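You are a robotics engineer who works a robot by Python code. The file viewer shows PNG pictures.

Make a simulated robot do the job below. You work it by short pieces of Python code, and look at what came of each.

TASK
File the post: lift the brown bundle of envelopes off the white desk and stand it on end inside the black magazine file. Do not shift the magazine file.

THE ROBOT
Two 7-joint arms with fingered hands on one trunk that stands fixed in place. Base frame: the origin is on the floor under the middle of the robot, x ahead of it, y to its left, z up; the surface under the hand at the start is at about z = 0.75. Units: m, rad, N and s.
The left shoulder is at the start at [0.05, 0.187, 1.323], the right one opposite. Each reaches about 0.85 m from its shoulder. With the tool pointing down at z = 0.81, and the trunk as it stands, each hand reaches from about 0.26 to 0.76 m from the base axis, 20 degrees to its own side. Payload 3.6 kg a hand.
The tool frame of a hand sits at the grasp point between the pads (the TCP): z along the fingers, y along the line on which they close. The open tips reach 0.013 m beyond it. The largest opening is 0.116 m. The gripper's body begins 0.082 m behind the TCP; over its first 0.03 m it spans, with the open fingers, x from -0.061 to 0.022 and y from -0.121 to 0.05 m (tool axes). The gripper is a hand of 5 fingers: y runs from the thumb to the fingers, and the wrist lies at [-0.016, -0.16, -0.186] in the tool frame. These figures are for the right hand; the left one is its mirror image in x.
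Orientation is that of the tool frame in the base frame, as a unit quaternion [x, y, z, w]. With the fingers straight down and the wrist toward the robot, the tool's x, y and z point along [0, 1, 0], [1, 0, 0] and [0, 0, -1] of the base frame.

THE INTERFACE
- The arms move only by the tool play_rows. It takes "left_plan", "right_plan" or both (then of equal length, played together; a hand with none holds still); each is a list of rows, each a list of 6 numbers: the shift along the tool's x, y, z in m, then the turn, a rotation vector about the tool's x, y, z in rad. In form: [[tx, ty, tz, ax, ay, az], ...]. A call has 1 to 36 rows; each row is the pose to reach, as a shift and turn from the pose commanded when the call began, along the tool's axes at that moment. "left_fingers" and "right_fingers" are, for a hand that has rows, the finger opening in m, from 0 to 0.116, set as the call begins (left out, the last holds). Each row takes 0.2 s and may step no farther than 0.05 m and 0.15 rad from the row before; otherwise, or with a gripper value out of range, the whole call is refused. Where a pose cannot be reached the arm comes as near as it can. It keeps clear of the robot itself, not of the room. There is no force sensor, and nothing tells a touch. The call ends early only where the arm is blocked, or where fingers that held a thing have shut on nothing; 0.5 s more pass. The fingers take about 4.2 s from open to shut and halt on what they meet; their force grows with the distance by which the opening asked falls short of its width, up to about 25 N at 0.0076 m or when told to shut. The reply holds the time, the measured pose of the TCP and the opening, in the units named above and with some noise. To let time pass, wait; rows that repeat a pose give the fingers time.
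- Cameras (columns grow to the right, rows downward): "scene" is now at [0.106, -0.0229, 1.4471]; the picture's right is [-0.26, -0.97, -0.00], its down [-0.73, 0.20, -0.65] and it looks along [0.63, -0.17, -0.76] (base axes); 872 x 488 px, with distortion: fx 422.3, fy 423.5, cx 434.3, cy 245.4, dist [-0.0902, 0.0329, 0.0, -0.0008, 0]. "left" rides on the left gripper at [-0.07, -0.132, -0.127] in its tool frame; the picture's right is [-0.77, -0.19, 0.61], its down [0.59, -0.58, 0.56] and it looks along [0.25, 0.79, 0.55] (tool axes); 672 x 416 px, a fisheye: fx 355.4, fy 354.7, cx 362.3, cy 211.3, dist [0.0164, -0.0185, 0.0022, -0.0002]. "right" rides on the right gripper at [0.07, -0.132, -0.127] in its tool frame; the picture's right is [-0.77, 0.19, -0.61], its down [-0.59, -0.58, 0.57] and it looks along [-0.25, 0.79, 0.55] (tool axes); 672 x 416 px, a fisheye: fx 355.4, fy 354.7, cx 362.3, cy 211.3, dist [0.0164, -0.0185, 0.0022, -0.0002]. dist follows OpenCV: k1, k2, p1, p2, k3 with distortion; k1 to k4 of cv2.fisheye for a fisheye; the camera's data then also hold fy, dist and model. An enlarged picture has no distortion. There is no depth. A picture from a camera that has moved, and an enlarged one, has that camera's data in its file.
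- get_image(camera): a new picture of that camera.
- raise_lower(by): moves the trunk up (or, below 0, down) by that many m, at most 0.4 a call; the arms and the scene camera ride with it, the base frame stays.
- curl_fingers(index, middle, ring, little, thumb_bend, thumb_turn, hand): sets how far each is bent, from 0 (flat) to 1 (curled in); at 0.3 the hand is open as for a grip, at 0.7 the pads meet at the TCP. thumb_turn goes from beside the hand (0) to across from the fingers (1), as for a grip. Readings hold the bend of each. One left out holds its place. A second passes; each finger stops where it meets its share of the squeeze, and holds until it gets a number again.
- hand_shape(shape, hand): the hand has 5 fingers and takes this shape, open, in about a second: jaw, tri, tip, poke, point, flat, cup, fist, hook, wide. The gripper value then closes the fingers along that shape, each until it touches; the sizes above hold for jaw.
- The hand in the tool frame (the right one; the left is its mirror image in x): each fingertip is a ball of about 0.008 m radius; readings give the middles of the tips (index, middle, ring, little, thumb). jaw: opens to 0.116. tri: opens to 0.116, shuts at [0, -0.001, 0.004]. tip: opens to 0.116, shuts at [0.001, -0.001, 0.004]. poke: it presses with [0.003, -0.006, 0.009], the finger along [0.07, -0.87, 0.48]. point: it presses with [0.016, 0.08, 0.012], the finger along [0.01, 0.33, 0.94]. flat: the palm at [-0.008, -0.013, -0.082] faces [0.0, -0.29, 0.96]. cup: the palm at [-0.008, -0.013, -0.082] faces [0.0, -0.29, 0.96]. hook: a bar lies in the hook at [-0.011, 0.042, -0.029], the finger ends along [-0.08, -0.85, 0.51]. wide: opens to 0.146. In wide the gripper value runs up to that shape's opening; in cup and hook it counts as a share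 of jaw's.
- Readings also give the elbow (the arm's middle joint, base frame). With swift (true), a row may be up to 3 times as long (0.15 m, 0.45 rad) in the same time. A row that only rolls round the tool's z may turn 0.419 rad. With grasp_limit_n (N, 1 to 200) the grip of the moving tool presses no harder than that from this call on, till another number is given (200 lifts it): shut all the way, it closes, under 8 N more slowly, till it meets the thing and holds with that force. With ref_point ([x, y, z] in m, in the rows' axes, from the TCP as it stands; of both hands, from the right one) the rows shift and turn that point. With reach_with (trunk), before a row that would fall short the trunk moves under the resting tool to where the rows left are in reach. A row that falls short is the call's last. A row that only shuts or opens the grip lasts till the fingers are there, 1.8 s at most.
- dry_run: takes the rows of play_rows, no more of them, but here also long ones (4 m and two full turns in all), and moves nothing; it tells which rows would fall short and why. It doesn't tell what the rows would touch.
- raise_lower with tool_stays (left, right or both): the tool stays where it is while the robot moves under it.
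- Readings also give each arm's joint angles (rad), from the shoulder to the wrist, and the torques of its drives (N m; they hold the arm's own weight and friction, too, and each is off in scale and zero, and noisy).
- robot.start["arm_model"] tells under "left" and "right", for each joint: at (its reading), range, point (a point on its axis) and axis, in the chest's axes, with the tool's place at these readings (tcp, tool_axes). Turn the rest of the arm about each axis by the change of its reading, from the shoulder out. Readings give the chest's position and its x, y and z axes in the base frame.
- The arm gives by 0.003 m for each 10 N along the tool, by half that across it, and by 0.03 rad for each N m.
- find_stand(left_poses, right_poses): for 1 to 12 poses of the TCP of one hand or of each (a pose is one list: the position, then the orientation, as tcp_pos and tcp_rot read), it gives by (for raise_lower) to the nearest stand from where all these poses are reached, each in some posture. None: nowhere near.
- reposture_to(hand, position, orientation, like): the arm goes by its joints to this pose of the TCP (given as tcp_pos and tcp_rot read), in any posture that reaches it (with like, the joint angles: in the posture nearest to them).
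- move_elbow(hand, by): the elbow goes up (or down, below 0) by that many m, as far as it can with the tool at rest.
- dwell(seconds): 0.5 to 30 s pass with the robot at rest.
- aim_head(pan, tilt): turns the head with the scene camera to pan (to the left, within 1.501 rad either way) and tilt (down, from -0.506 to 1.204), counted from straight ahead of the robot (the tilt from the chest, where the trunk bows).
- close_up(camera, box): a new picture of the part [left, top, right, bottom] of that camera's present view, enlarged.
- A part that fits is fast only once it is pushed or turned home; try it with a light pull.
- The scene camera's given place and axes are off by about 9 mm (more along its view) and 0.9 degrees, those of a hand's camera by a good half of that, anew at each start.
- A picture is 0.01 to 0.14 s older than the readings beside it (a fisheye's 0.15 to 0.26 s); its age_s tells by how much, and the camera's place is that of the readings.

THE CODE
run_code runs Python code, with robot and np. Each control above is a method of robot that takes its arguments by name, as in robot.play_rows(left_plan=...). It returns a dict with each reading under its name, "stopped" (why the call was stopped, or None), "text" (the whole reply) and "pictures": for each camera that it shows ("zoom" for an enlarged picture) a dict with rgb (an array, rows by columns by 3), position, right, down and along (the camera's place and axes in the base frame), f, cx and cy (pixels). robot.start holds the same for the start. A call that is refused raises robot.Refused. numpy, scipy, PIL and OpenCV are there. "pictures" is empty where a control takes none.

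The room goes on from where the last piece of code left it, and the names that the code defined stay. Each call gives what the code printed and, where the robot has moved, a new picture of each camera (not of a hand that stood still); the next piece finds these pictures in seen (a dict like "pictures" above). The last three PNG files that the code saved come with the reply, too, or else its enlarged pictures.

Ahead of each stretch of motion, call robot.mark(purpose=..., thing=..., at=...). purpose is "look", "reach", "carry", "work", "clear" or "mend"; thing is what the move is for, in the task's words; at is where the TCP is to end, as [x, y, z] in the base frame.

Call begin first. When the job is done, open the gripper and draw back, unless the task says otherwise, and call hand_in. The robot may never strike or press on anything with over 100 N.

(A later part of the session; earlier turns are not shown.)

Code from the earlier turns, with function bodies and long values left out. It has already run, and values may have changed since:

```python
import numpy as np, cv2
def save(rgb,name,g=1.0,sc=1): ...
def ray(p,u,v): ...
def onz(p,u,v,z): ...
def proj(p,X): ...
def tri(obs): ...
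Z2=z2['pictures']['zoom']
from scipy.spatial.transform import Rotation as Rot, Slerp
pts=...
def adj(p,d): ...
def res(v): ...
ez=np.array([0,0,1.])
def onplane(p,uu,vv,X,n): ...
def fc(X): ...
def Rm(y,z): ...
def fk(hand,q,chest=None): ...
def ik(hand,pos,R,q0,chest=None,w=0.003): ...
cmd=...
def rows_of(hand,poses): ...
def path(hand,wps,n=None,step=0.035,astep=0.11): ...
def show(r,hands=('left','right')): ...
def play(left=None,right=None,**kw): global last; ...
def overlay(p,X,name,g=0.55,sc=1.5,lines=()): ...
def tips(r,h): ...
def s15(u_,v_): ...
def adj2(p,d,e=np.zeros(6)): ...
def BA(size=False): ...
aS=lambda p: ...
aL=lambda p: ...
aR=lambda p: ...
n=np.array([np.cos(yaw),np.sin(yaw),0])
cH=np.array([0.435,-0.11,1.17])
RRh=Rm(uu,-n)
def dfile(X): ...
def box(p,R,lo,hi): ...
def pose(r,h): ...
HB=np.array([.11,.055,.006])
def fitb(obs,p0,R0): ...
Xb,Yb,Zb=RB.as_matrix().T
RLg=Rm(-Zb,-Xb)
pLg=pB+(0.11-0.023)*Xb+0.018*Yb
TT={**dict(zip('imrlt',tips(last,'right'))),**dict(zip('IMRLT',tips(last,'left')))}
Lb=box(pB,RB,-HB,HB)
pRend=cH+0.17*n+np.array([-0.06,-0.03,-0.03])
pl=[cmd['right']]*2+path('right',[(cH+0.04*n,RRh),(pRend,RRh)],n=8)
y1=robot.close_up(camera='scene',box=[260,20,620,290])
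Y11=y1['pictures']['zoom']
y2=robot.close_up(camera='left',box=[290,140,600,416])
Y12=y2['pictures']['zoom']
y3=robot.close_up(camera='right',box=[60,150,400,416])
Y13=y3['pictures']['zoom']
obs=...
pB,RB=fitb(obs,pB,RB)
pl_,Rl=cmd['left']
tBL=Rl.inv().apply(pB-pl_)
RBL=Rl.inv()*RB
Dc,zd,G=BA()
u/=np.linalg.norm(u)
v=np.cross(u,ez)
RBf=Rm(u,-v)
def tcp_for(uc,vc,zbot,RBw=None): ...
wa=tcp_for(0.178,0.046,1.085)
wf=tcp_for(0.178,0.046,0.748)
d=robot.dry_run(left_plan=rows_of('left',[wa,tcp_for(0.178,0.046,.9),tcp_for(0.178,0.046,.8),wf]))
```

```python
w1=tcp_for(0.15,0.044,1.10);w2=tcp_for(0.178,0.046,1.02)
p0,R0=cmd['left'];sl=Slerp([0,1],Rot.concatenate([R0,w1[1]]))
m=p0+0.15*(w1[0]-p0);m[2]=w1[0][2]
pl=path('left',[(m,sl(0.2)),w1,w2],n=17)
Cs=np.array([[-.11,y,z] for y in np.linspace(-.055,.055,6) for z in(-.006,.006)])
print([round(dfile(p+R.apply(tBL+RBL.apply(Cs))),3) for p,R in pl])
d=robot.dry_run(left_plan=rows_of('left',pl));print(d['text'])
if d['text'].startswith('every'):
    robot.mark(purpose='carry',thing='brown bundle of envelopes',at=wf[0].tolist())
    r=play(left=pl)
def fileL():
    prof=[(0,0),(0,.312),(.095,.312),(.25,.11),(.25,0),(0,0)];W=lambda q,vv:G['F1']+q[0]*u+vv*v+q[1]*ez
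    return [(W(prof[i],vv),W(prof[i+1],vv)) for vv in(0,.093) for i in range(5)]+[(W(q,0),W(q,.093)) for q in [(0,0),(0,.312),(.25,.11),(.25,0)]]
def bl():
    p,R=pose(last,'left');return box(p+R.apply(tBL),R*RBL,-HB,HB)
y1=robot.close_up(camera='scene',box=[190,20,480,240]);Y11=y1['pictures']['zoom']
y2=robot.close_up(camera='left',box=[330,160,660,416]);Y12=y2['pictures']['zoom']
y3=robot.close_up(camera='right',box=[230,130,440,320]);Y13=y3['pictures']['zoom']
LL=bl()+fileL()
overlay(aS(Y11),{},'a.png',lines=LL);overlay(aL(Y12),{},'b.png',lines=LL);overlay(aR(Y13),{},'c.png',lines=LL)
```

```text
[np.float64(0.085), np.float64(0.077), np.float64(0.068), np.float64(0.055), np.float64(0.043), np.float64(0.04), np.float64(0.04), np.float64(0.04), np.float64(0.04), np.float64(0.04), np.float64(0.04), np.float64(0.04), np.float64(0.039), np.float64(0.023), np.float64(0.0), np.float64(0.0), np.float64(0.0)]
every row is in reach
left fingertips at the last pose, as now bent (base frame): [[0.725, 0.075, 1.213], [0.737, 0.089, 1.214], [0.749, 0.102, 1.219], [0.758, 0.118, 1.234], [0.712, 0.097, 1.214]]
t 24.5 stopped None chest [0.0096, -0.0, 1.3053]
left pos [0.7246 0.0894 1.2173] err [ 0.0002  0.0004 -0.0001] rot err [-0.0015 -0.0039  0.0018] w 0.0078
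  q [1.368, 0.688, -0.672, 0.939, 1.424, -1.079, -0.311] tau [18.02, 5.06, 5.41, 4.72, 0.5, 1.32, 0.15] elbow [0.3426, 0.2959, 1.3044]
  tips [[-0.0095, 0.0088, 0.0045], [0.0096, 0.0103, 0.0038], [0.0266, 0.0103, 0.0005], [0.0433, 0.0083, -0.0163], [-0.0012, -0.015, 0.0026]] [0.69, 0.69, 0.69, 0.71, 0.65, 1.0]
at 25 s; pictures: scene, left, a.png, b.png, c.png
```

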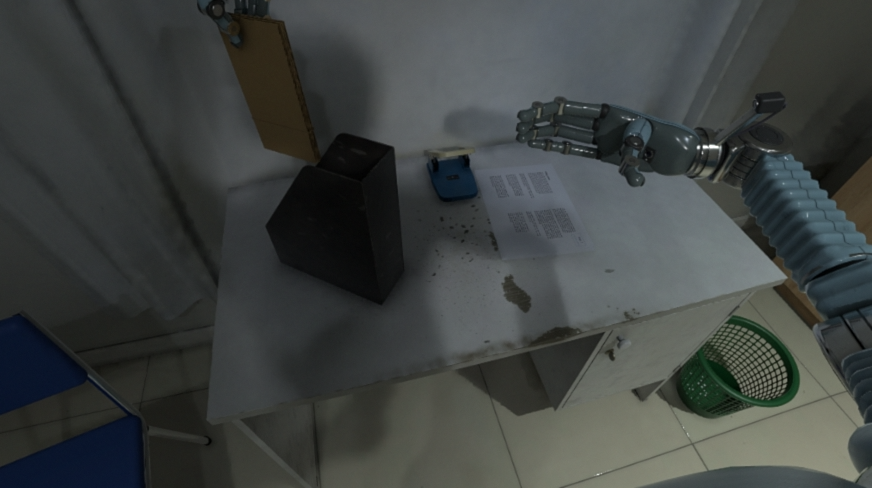

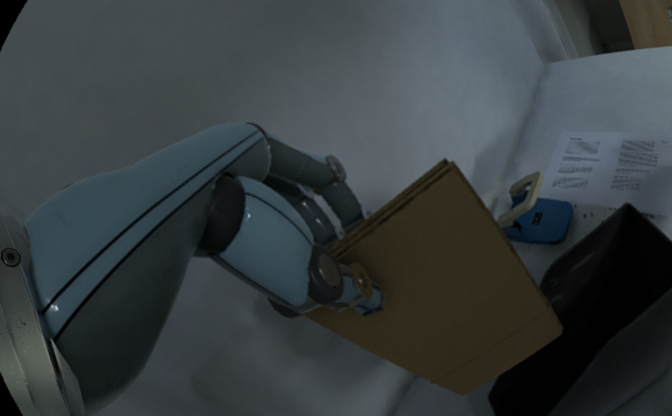

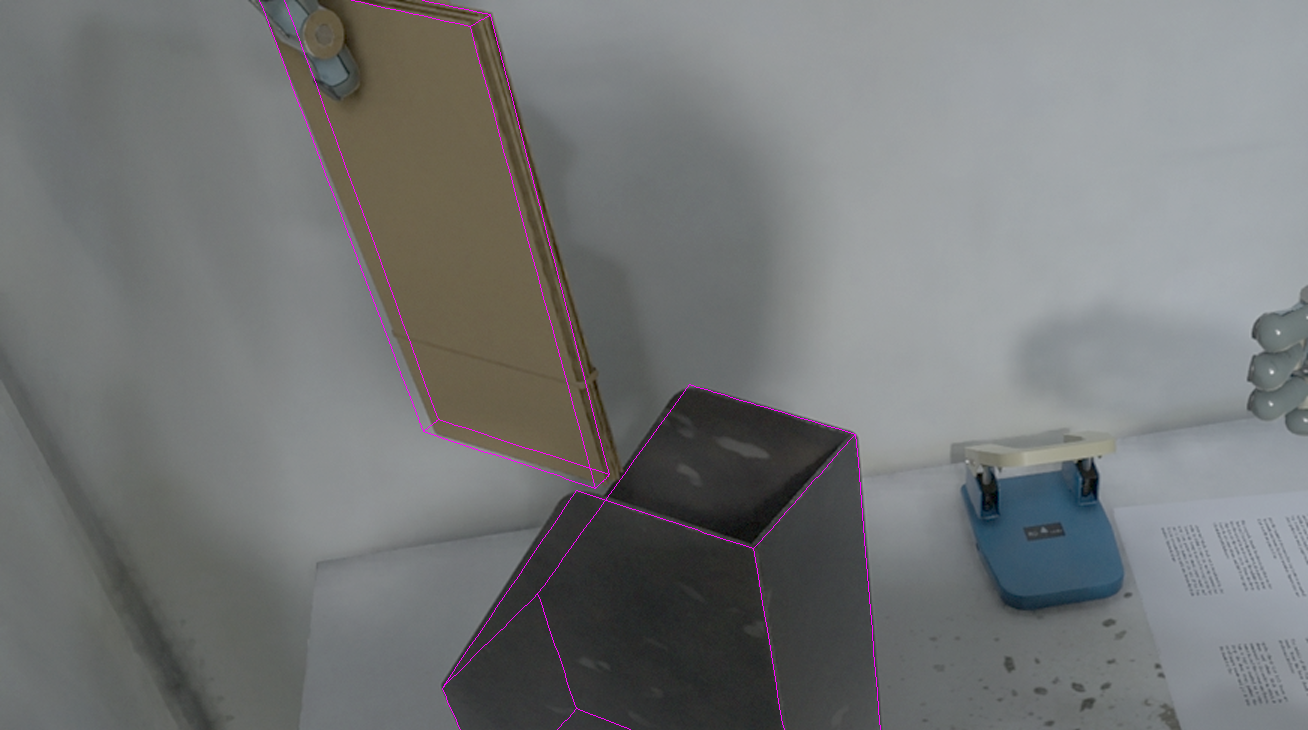

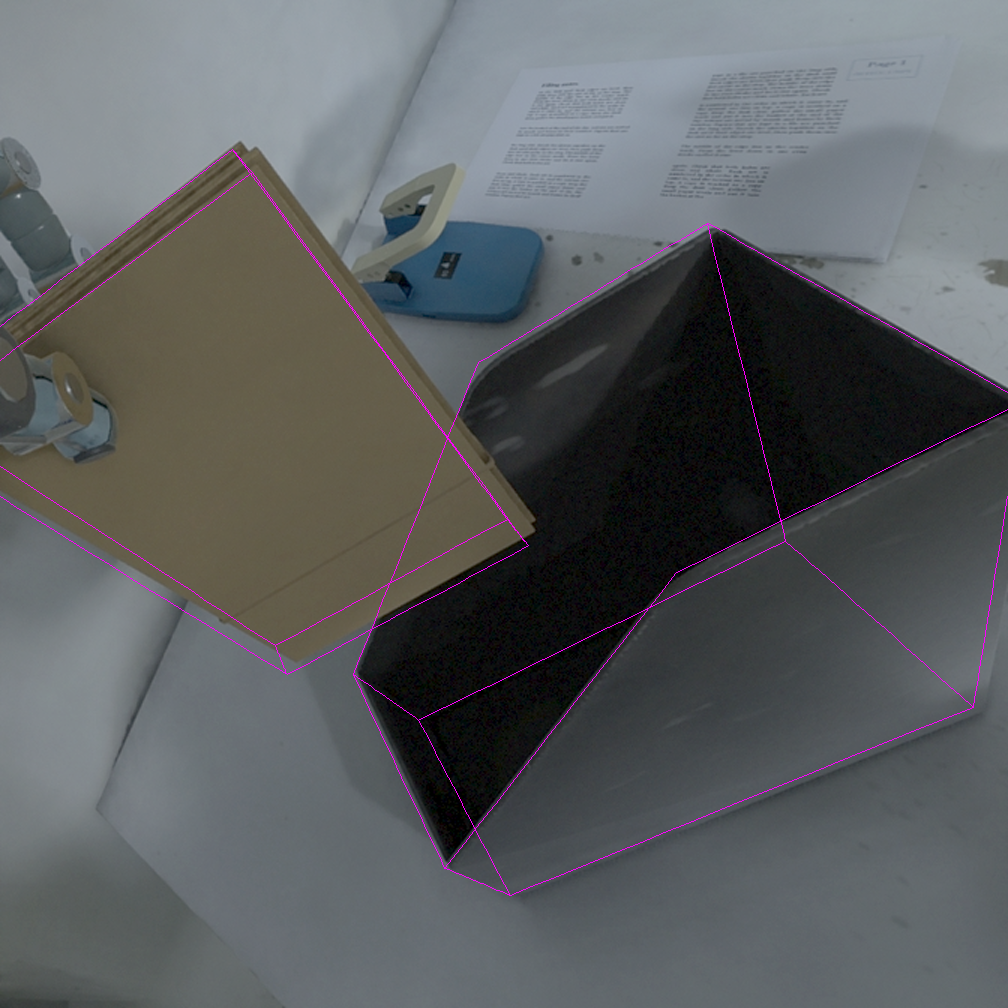

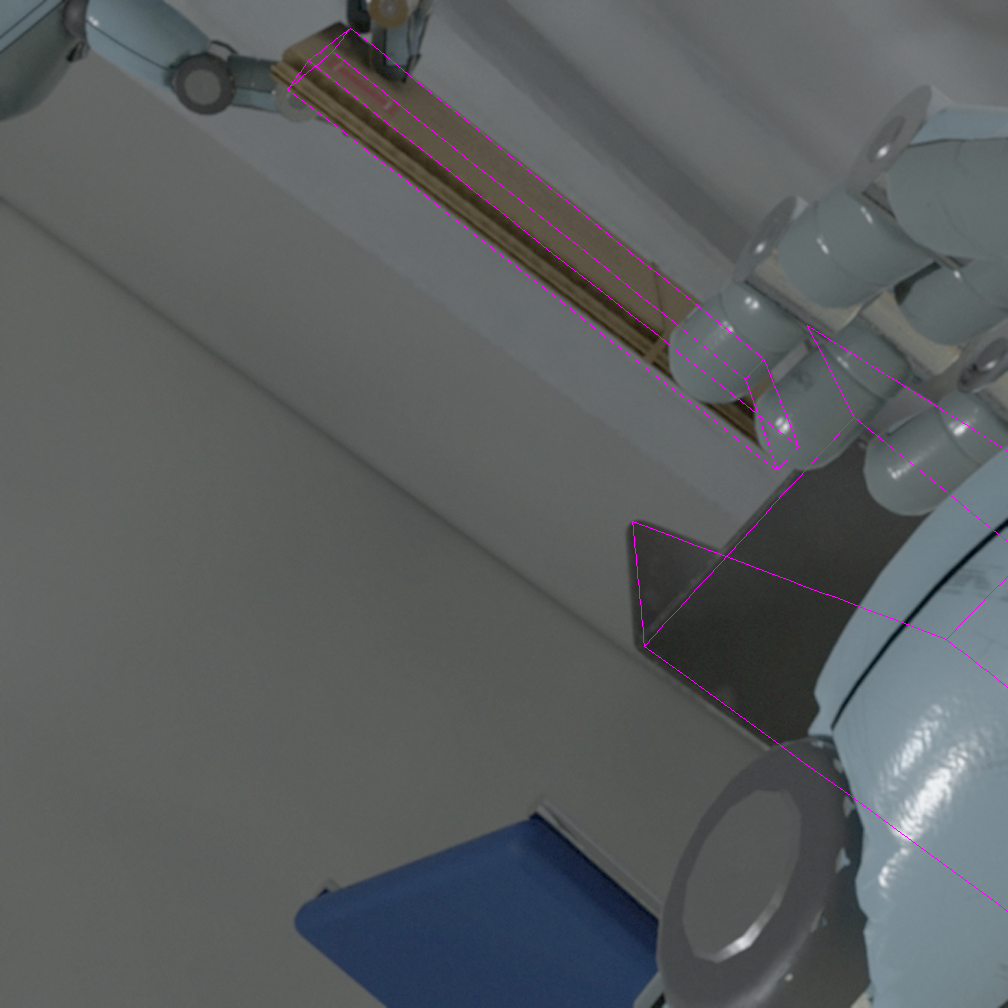

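```python
obs=[((1,-1,1),aS(Y11),*s15(473,25),2),((1,-1,-1),aS(Y11),*s15(492,13),2),((-1,-1,1),aS(Y11),*s15(605,485),1.5),((-1,1,1),aS(Y11),*s15(433,430),1.5),
((1,-1,1),aL(Y12),*s15(252,171),5),((-1,-1,1),aL(Y12),*s15(535,532),2.5),((-1,1,1),aL(Y12),*s15(297,663),2.5),
((1,-1,1),aR(Y13),*s15(271,72),8),((1,-1,-1),aR(Y13),*s15(286,52),8)]
p,R=pose(last,'left')
pB,RB=fitb(obs,p+R.apply(tBL),R*RBL);print(fc(pB),np.array([u,v,ez])@RB.as_matrix())
pl_,Rl=cmd['left'];tBL=Rl.inv().apply(pB-pl_);RBL=Rl.inv()*RB;print('in left',tBL,RBL.as_matrix())
w3=tcp_for(0.178,0.045,0.766)
pl=path('left',[w3],n=11)
d=robot.dry_run(left_plan=rows_of('left',pl));print(d['text'])
if d['text'].startswith('every') and (w3[1]*Rl.inv()).magnitude()<0.05:
    robot.mark(purpose='carry',thing='brown bundle of envelopes',at=(w3[0]-0.014*ez).tolist())
    r=play(left=pl)
y1=robot.close_up(camera='scene',box=[210,90,420,240]);Y11=y1['pictures']['zoom']
y2=robot.close_up(camera='left',box=[250,100,560,416]);Y12=y2['pictures']['zoom']
LL=bl()+fileL()
overlay(aS(Y11),{},'a.png',lines=LL);overlay(aL(Y12),{},'b.png',lines=LL)
print([fc(x) for x in tips(last,'left')])
```

```text
res [-0.5 -0.5 -0.1 -0.4  0.2  0.2  0.1  0.6  0.7 -1.  -0.1  0.1 -0.8 -0.
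  0.9  1.4  1.4  0.6]
[0.1751 0.0471 0.3856] [[ 0.0123  0.9999 -0.0008]
 [-0.0174 -0.0006 -0.9998]
 [ 0.9998 -0.0123 -0.0174]]
in left [-0.0193 -0.0046  0.0869] [[ 0.0015  0.9999 -0.0137]
 [ 0.0315 -0.0137 -0.9994]
 [-0.9995  0.001  -0.0315]]
every row is in reach
left fingertips at the last pose, as now bent (base frame): [[0.726, 0.077, 0.96], [0.739, 0.091, 0.96], [0.75, 0.104, 0.964], [0.759, 0.119, 0.98], [0.712, 0.099, 0.96]]
t 27.3 stopped None chest [0.0095, -0.0002, 1.3052]
left pos [0.7246 0.0885 0.9645] err [-0.0005 -0.0022  0.0015] rot err [-0.0031 -0.003   0.0027] w 0.0078
  q [1.052, 0.449, -0.635, 0.672, 1.415, -0.738, -0.705] tau [18.73, 4.86, 3.66, 6.34, 0.67, 0.99, 0.19] elbow [0.3255, 0.2554, 1.1881]
  tips [[-0.0095, 0.0088, 0.0045], [0.0098, 0.0088, 0.004], [0.0267, 0.0094, -0.0009], [0.0433, 0.0083, -0.0163], [-0.0012, -0.015, 0.0026]] [0.69, 0.69, 0.7, 0.71, 0.65, 1.0]
[array([0.1854, 0.057 , 0.2153]), array([0.2047, 0.0572, 0.2158]), array([0.2216, 0.0578, 0.2207]), array([0.2382, 0.0563, 0.2361]), array([0.194 , 0.0332, 0.2163])]
at 27 s; pictures: scene, left, a.png, b.png
```

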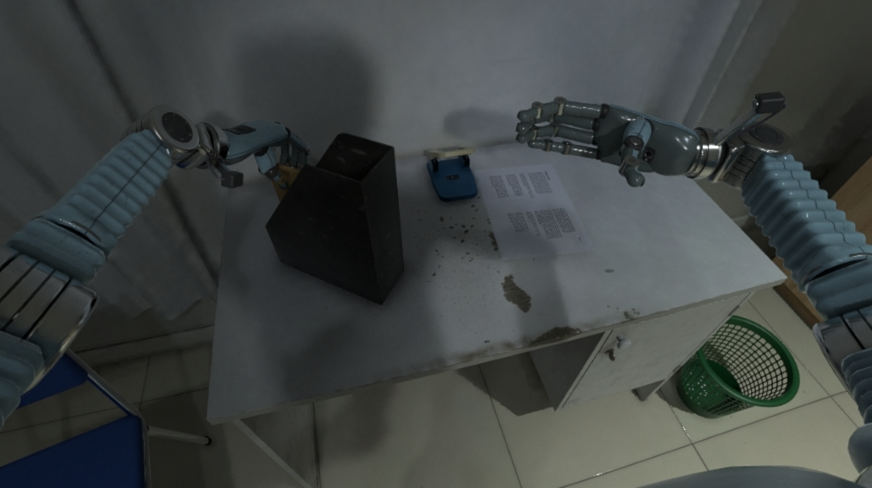

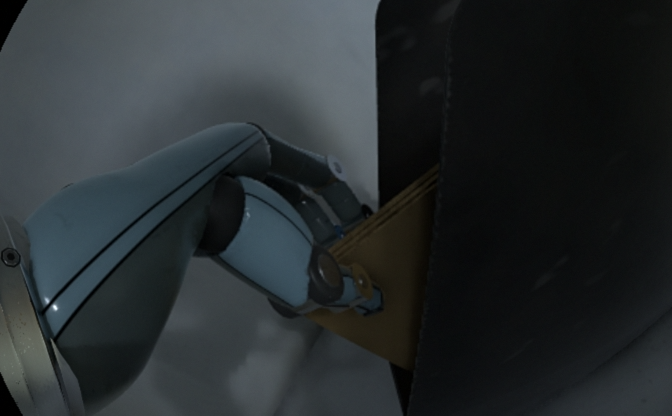

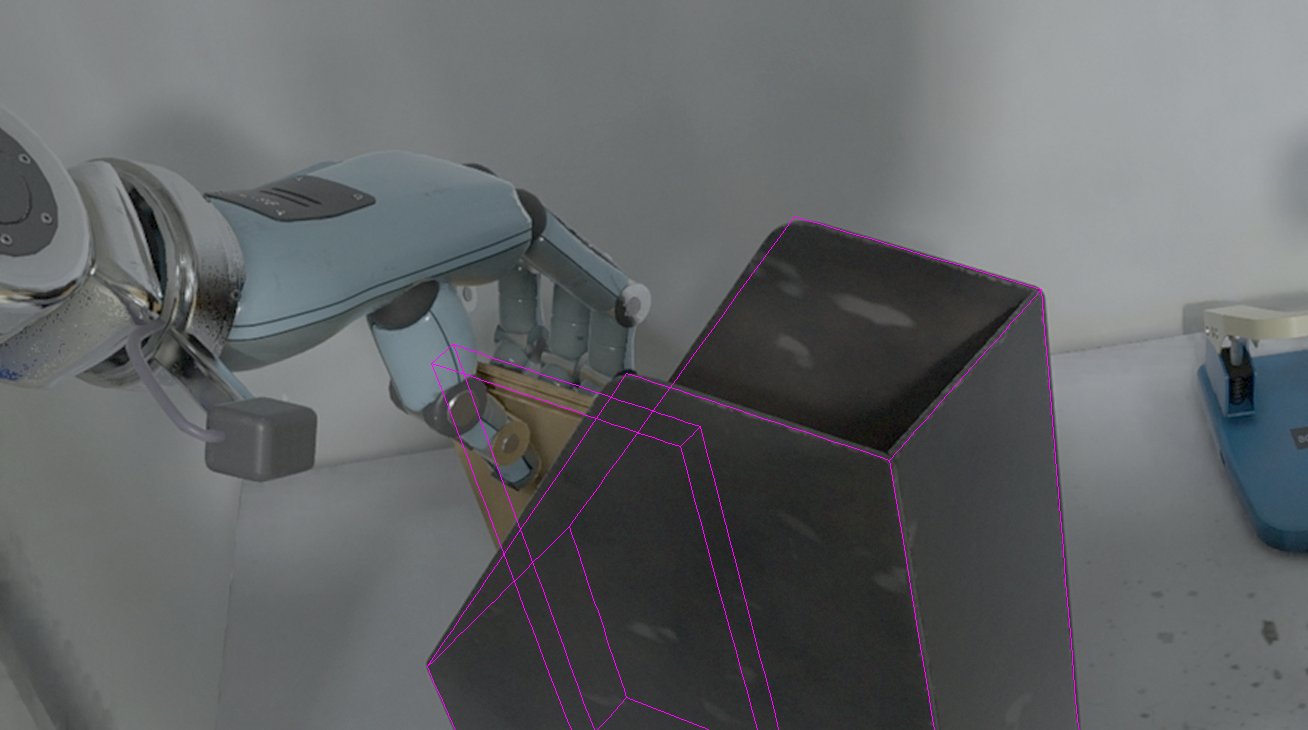

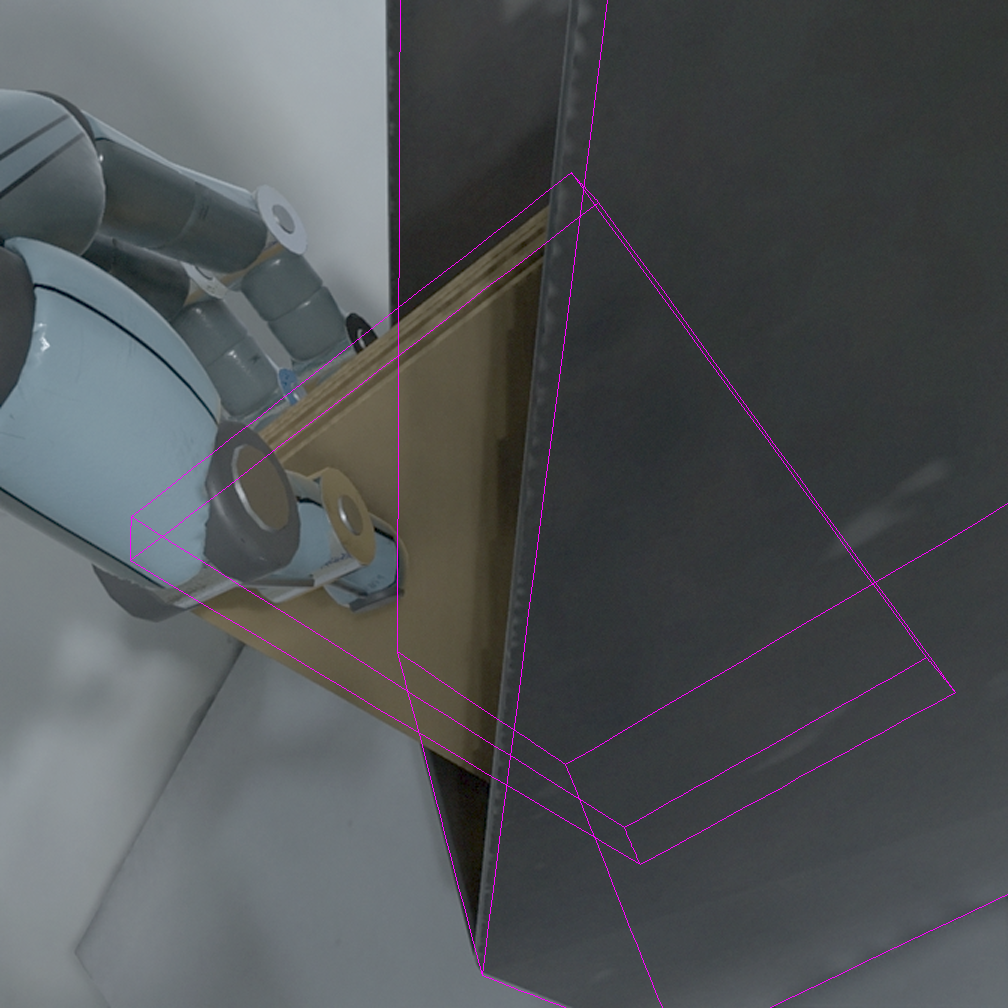

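```python
r5=last;Y12a=Y12
wf=tcp_for(0.181,0.038,0.7495)
robot.mark(purpose='carry',thing='brown bundle of envelopes',at=wf[0].tolist())
r=play(left=[tcp_for(0.1795,0.0415,0.763),tcp_for(0.181,0.038,0.759),tcp_for(0.181,0.038,0.755),tcp_for(0.181,0.038,0.752),wf])
y1=robot.close_up(camera='scene',box=[210,90,420,240]);Y11=y1['pictures']['zoom']
y2=robot.close_up(camera='left',box=[250,100,560,416]);Y12=y2['pictures']['zoom']
LL=bl()+fileL()
overlay(aS(Y11),{},'a.png',lines=LL);overlay(aL(Y12),{},'b.png',lines=LL)
print([fc(x) for x in tips(last,'left')])
```

```text
t 28.5 stopped None chest [0.0085, 0.0001, 1.3055]
left pos [0.7225 0.097  0.9509] err [ 0.0008 -0.0005  0.0044] rot err [-0.0024 -0.0093  0.0027] w 0.0079
  q [1.035, 0.443, -0.618, 0.648, 1.435, -0.728, -0.759] tau [13.68, 3.39, 2.0, 4.03, 0.13, -0.07, 0.08] elbow [0.3232, 0.2553, 1.181]
  tips [[-0.0095, 0.0088, 0.0045], [0.0101, 0.0096, 0.0031], [0.0267, 0.0094, -0.0009], [0.0433, 0.0083, -0.0163], [-0.0012, -0.015, 0.0026]] [0.69, 0.69, 0.7, 0.71, 0.65, 1.0]
[array([0.1907, 0.05  , 0.2017]), array([0.2103, 0.0509, 0.2032]), array([0.2268, 0.0508, 0.2073]), array([0.2434, 0.0492, 0.2227]), array([0.1992, 0.0262, 0.2027])]
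at 28 s; pictures: scene, left, a.png, b.png
```

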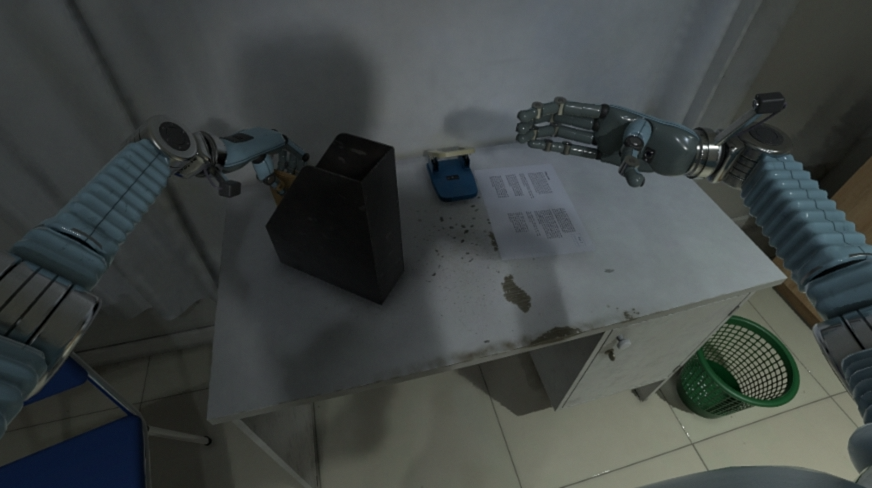

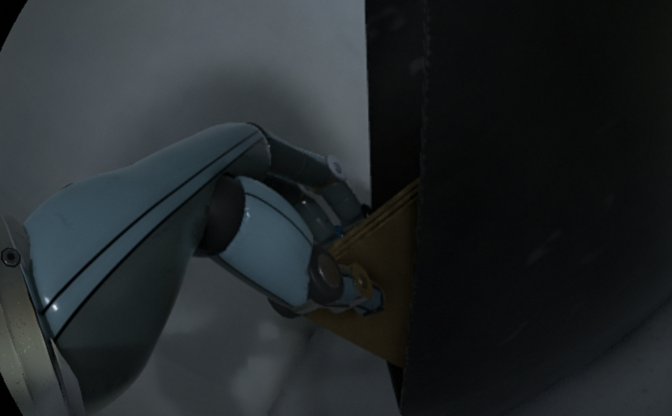

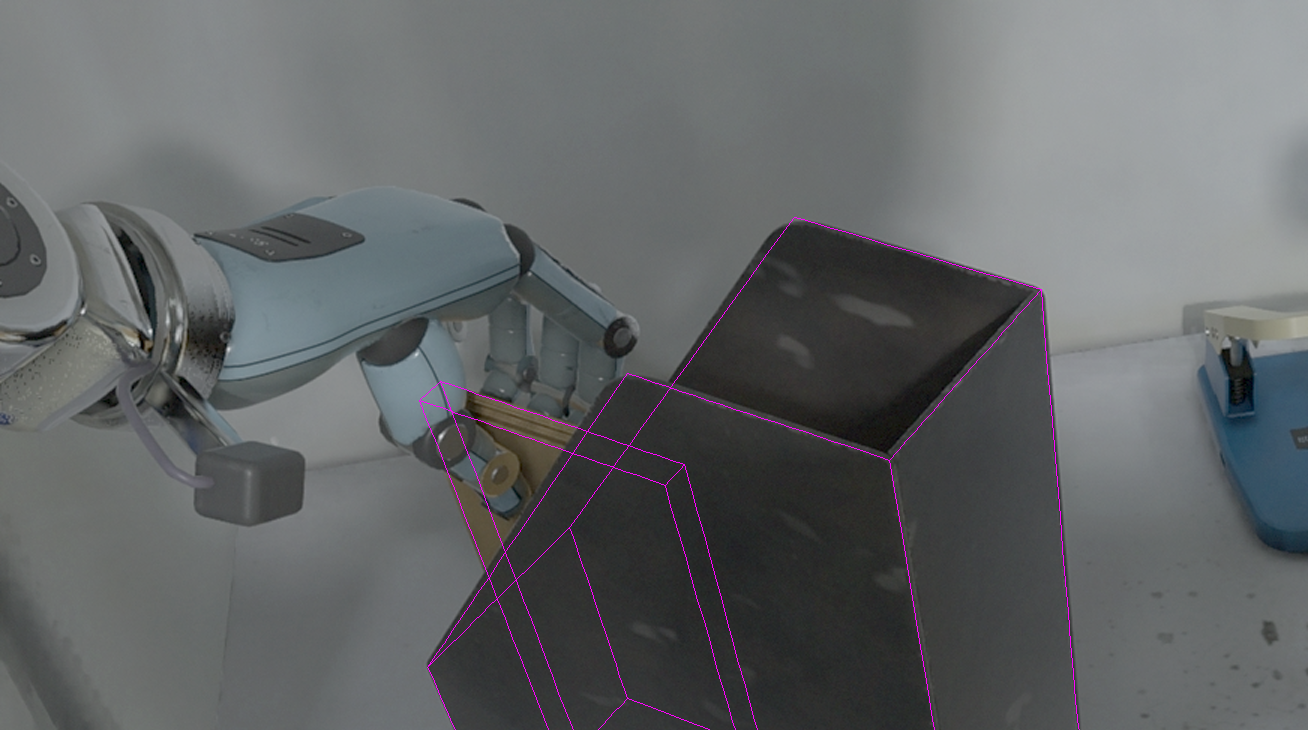

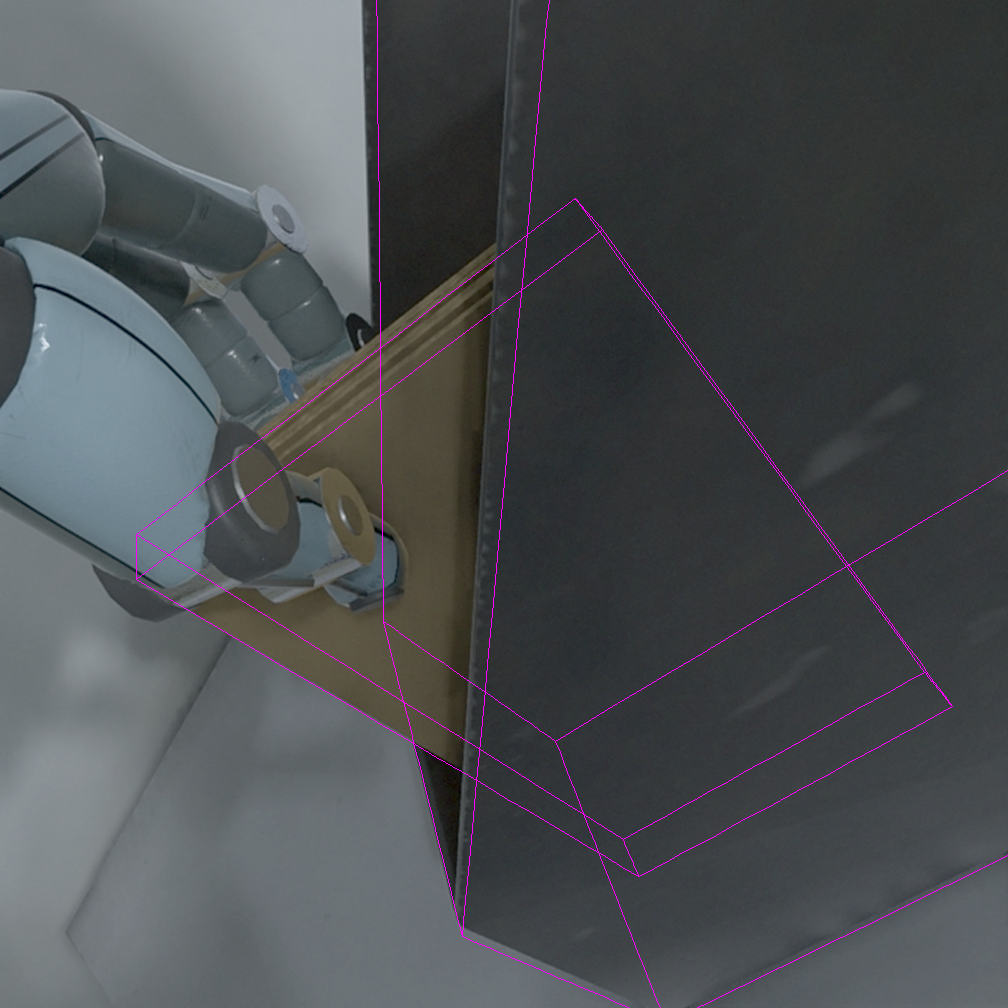

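```python
p0,R0=cmd['left']
pend=p0+0.20*ez+np.array([-0.06,0.02,0])
robot.mark(purpose='clear',thing='brown bundle of envelopes',at=pend.tolist())
r=play(left=[(p0+0.002*ez,R0)]*3,left_fingers=0.032)
if r['left_gripper_width']>0.025:
    r=play(left=path('left',[(p0+0.07*ez,R0),(p0+0.15*ez+np.array([-0.015,0.005,0]),R0),(pend,R0)],n=10))
y1=robot.close_up(camera='scene',box=[230,115,440,320]);Y11=y1['pictures']['zoom']
y2=robot.close_up(camera='left',box=[300,160,660,416]);Y12=y2['pictures']['zoom']
overlay(aS(Y11),{},'a.png',lines=LL);overlay(aL(Y12),{},'b.png',lines=LL)
```

```text
t 29.5 stopped None chest [0.0103, -0.0003, 1.3048]
left pos [0.721  0.096  0.9485] err [-0.0007 -0.0015 -0.    ] rot err [-0.0031 -0.003   0.0027] w 0.0251
  q [1.031, 0.442, -0.618, 0.648, 1.433, -0.73, -0.759] tau [17.75, 4.96, 3.82, 6.01, 0.64, 0.86, 0.16] elbow [0.3254, 0.2598, 1.1789]
  tips [[-0.0088, 0.0241, 0.0049], [0.0106, 0.0229, 0.004], [0.0267, 0.0237, -0.0009], [0.0439, 0.026, -0.0166], [-0.0001, -0.0269, 0.005]] [0.58, 0.6, 0.59, 0.6, 0.65, 1.0]
t 32.1 stopped None chest [0.01, 0.0001, 1.3046]
left pos [0.6603 0.1181 1.1452] err [-0.0014  0.0006 -0.0013] rot err [-0.0015 -0.0066  0.0054] w 0.0319
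  q [1.086, 0.871, -0.661, 1.393, 1.353, -1.004, -0.126] tau [16.04, 5.09, 7.01, 3.23, 0.24, 1.14, 0.09] elbow [0.2963, 0.3675, 1.253]
  tips [[-0.0088, 0.0241, 0.0049], [0.0106, 0.0229, 0.004], [0.0275, 0.0247, -0.0018], [0.0439, 0.0272, -0.016], [-0.0002, -0.0254, 0.0037]] [0.59, 0.59, 0.59, 0.59, 0.59, 1.0]
at 32 s; pictures: scene, left, a.png, b.png
```

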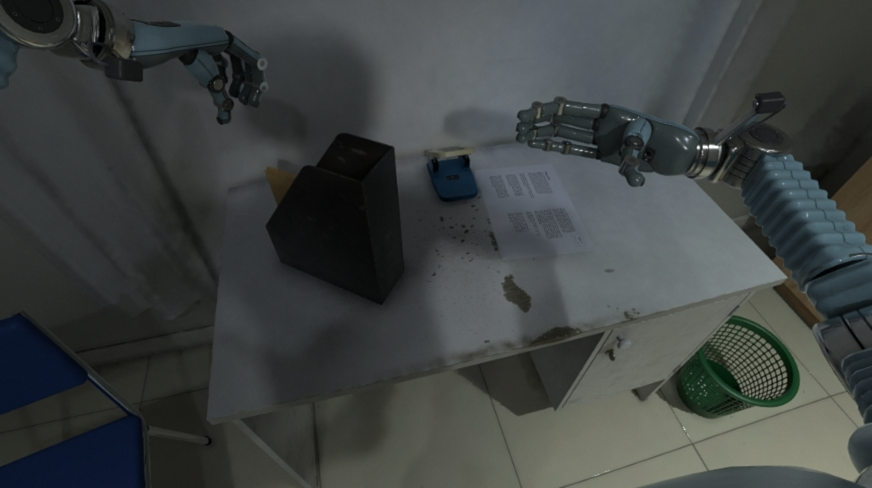

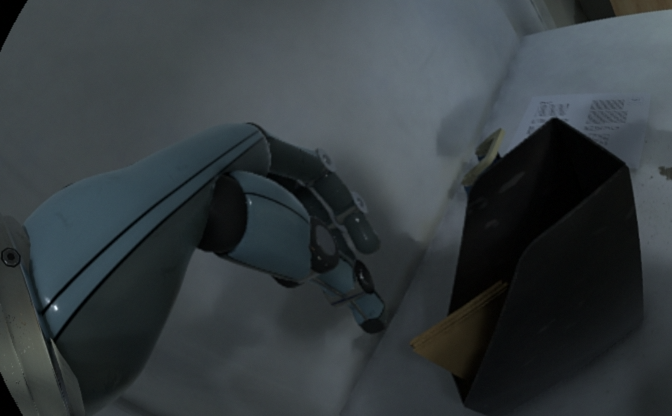

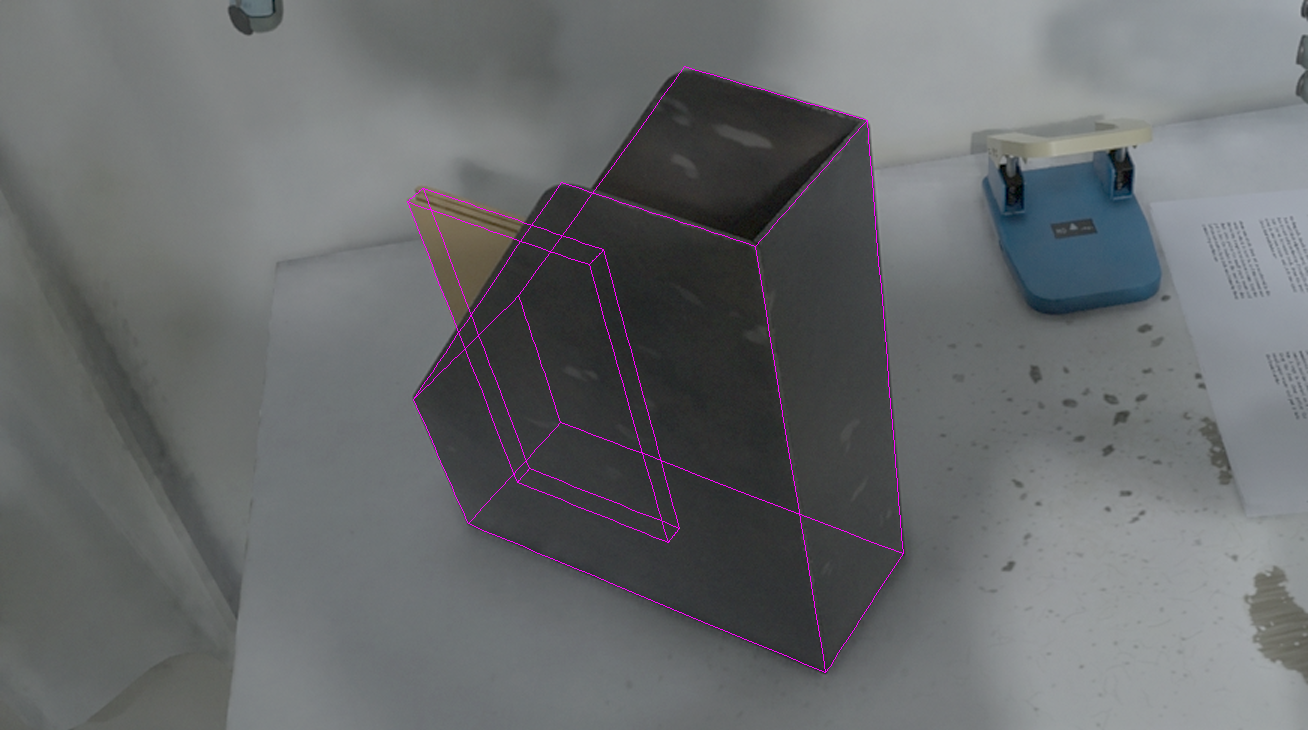

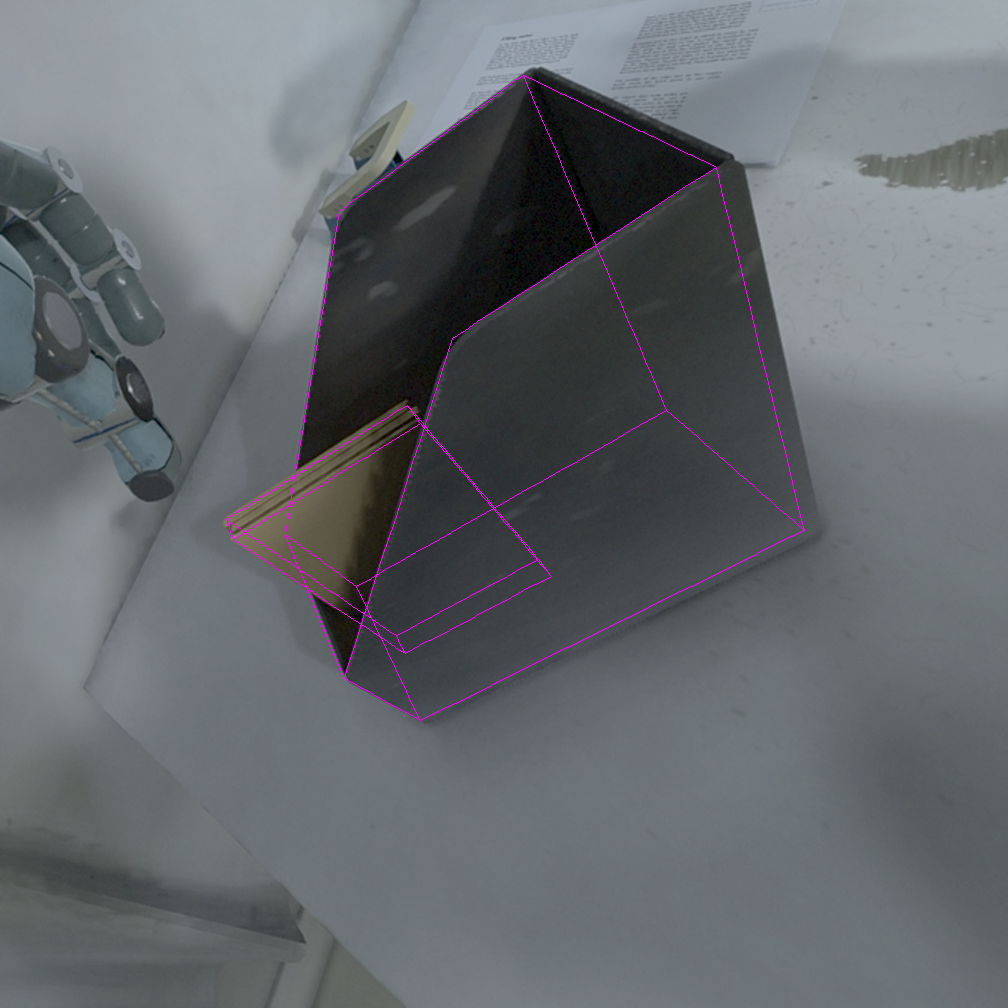

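```python
p0,R0=cmd['left'];pend=p0+np.array([-0.12,0.04,0.04])
robot.mark(purpose='clear',thing='black magazine file',at=pend.tolist())
r=play(left=path('left',[(pend,R0)],n=8),left_fingers=0.116)
Yf=robot.close_up(camera='scene',box=[230,115,440,320])['pictures']['zoom']
save(np.vstack([Z2['rgb'],Yf['rgb']]),'a.png',0.5)
```

```text
t 34.0 stopped None chest [0.0102, -0.0, 1.3046]
left pos [0.5425 0.156  1.1854] err [ 0.0008 -0.0015 -0.0011] rot err [-0.0014 -0.0066  0.0027] w 0.1163
  q [0.867, 1.213, -0.485, 1.92, 1.431, -1.049, 0.11] tau [12.1, 6.04, 7.19, 1.68, -0.05, 1.19, 0.08] elbow [0.2112, 0.451, 1.2716]
  tips [[-0.0092, 0.0658, 0.0046], [0.0102, 0.0657, 0.0046], [0.0283, 0.0667, -0.0014], [0.0429, 0.062, -0.0156], [-0.0003, -0.0671, 0.0044]] [0.3, 0.3, 0.3, 0.34, 0.3, 0.98]
at 34 s; pictures: scene, left, a.png
```

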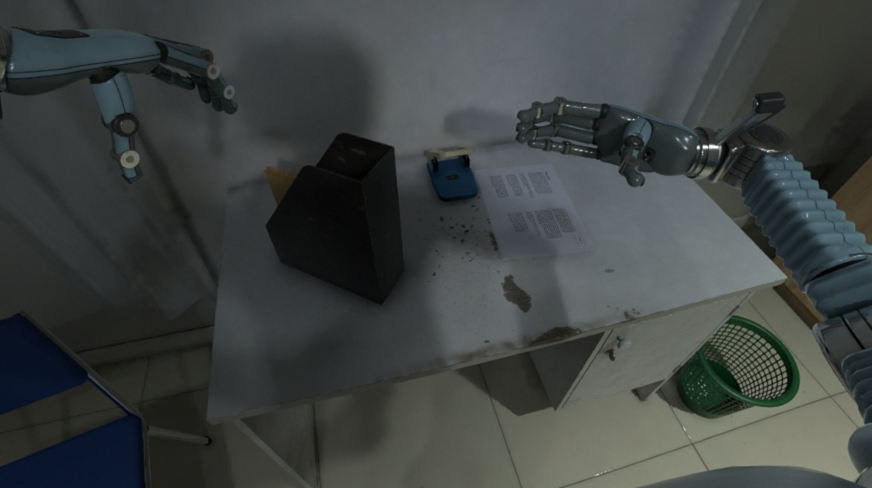

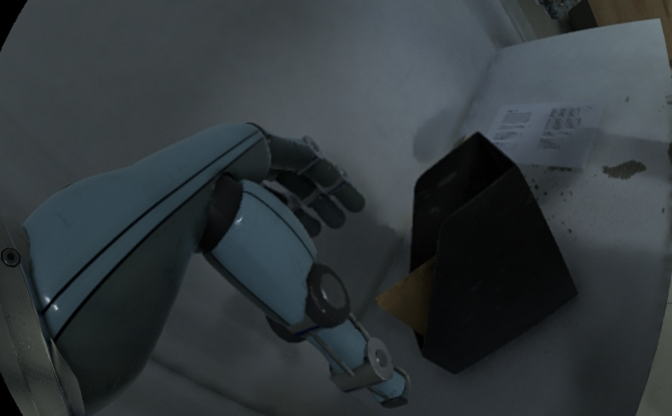

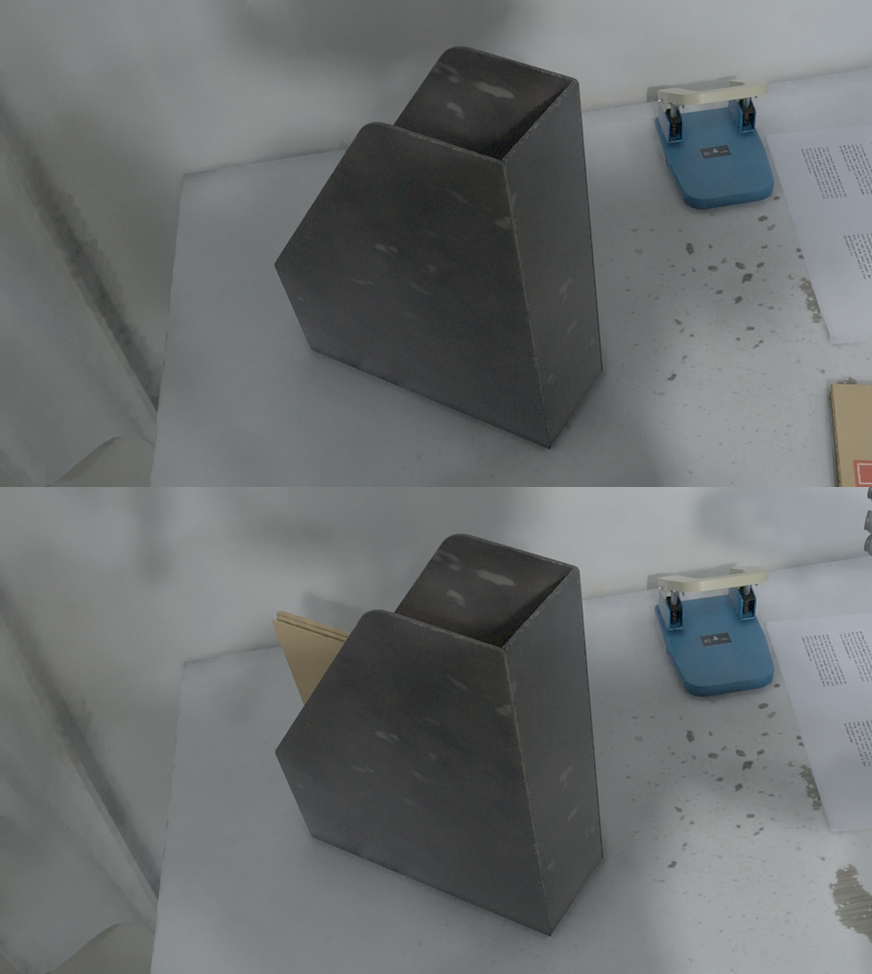

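Request:
hand_in()

```text
Handed in.
```

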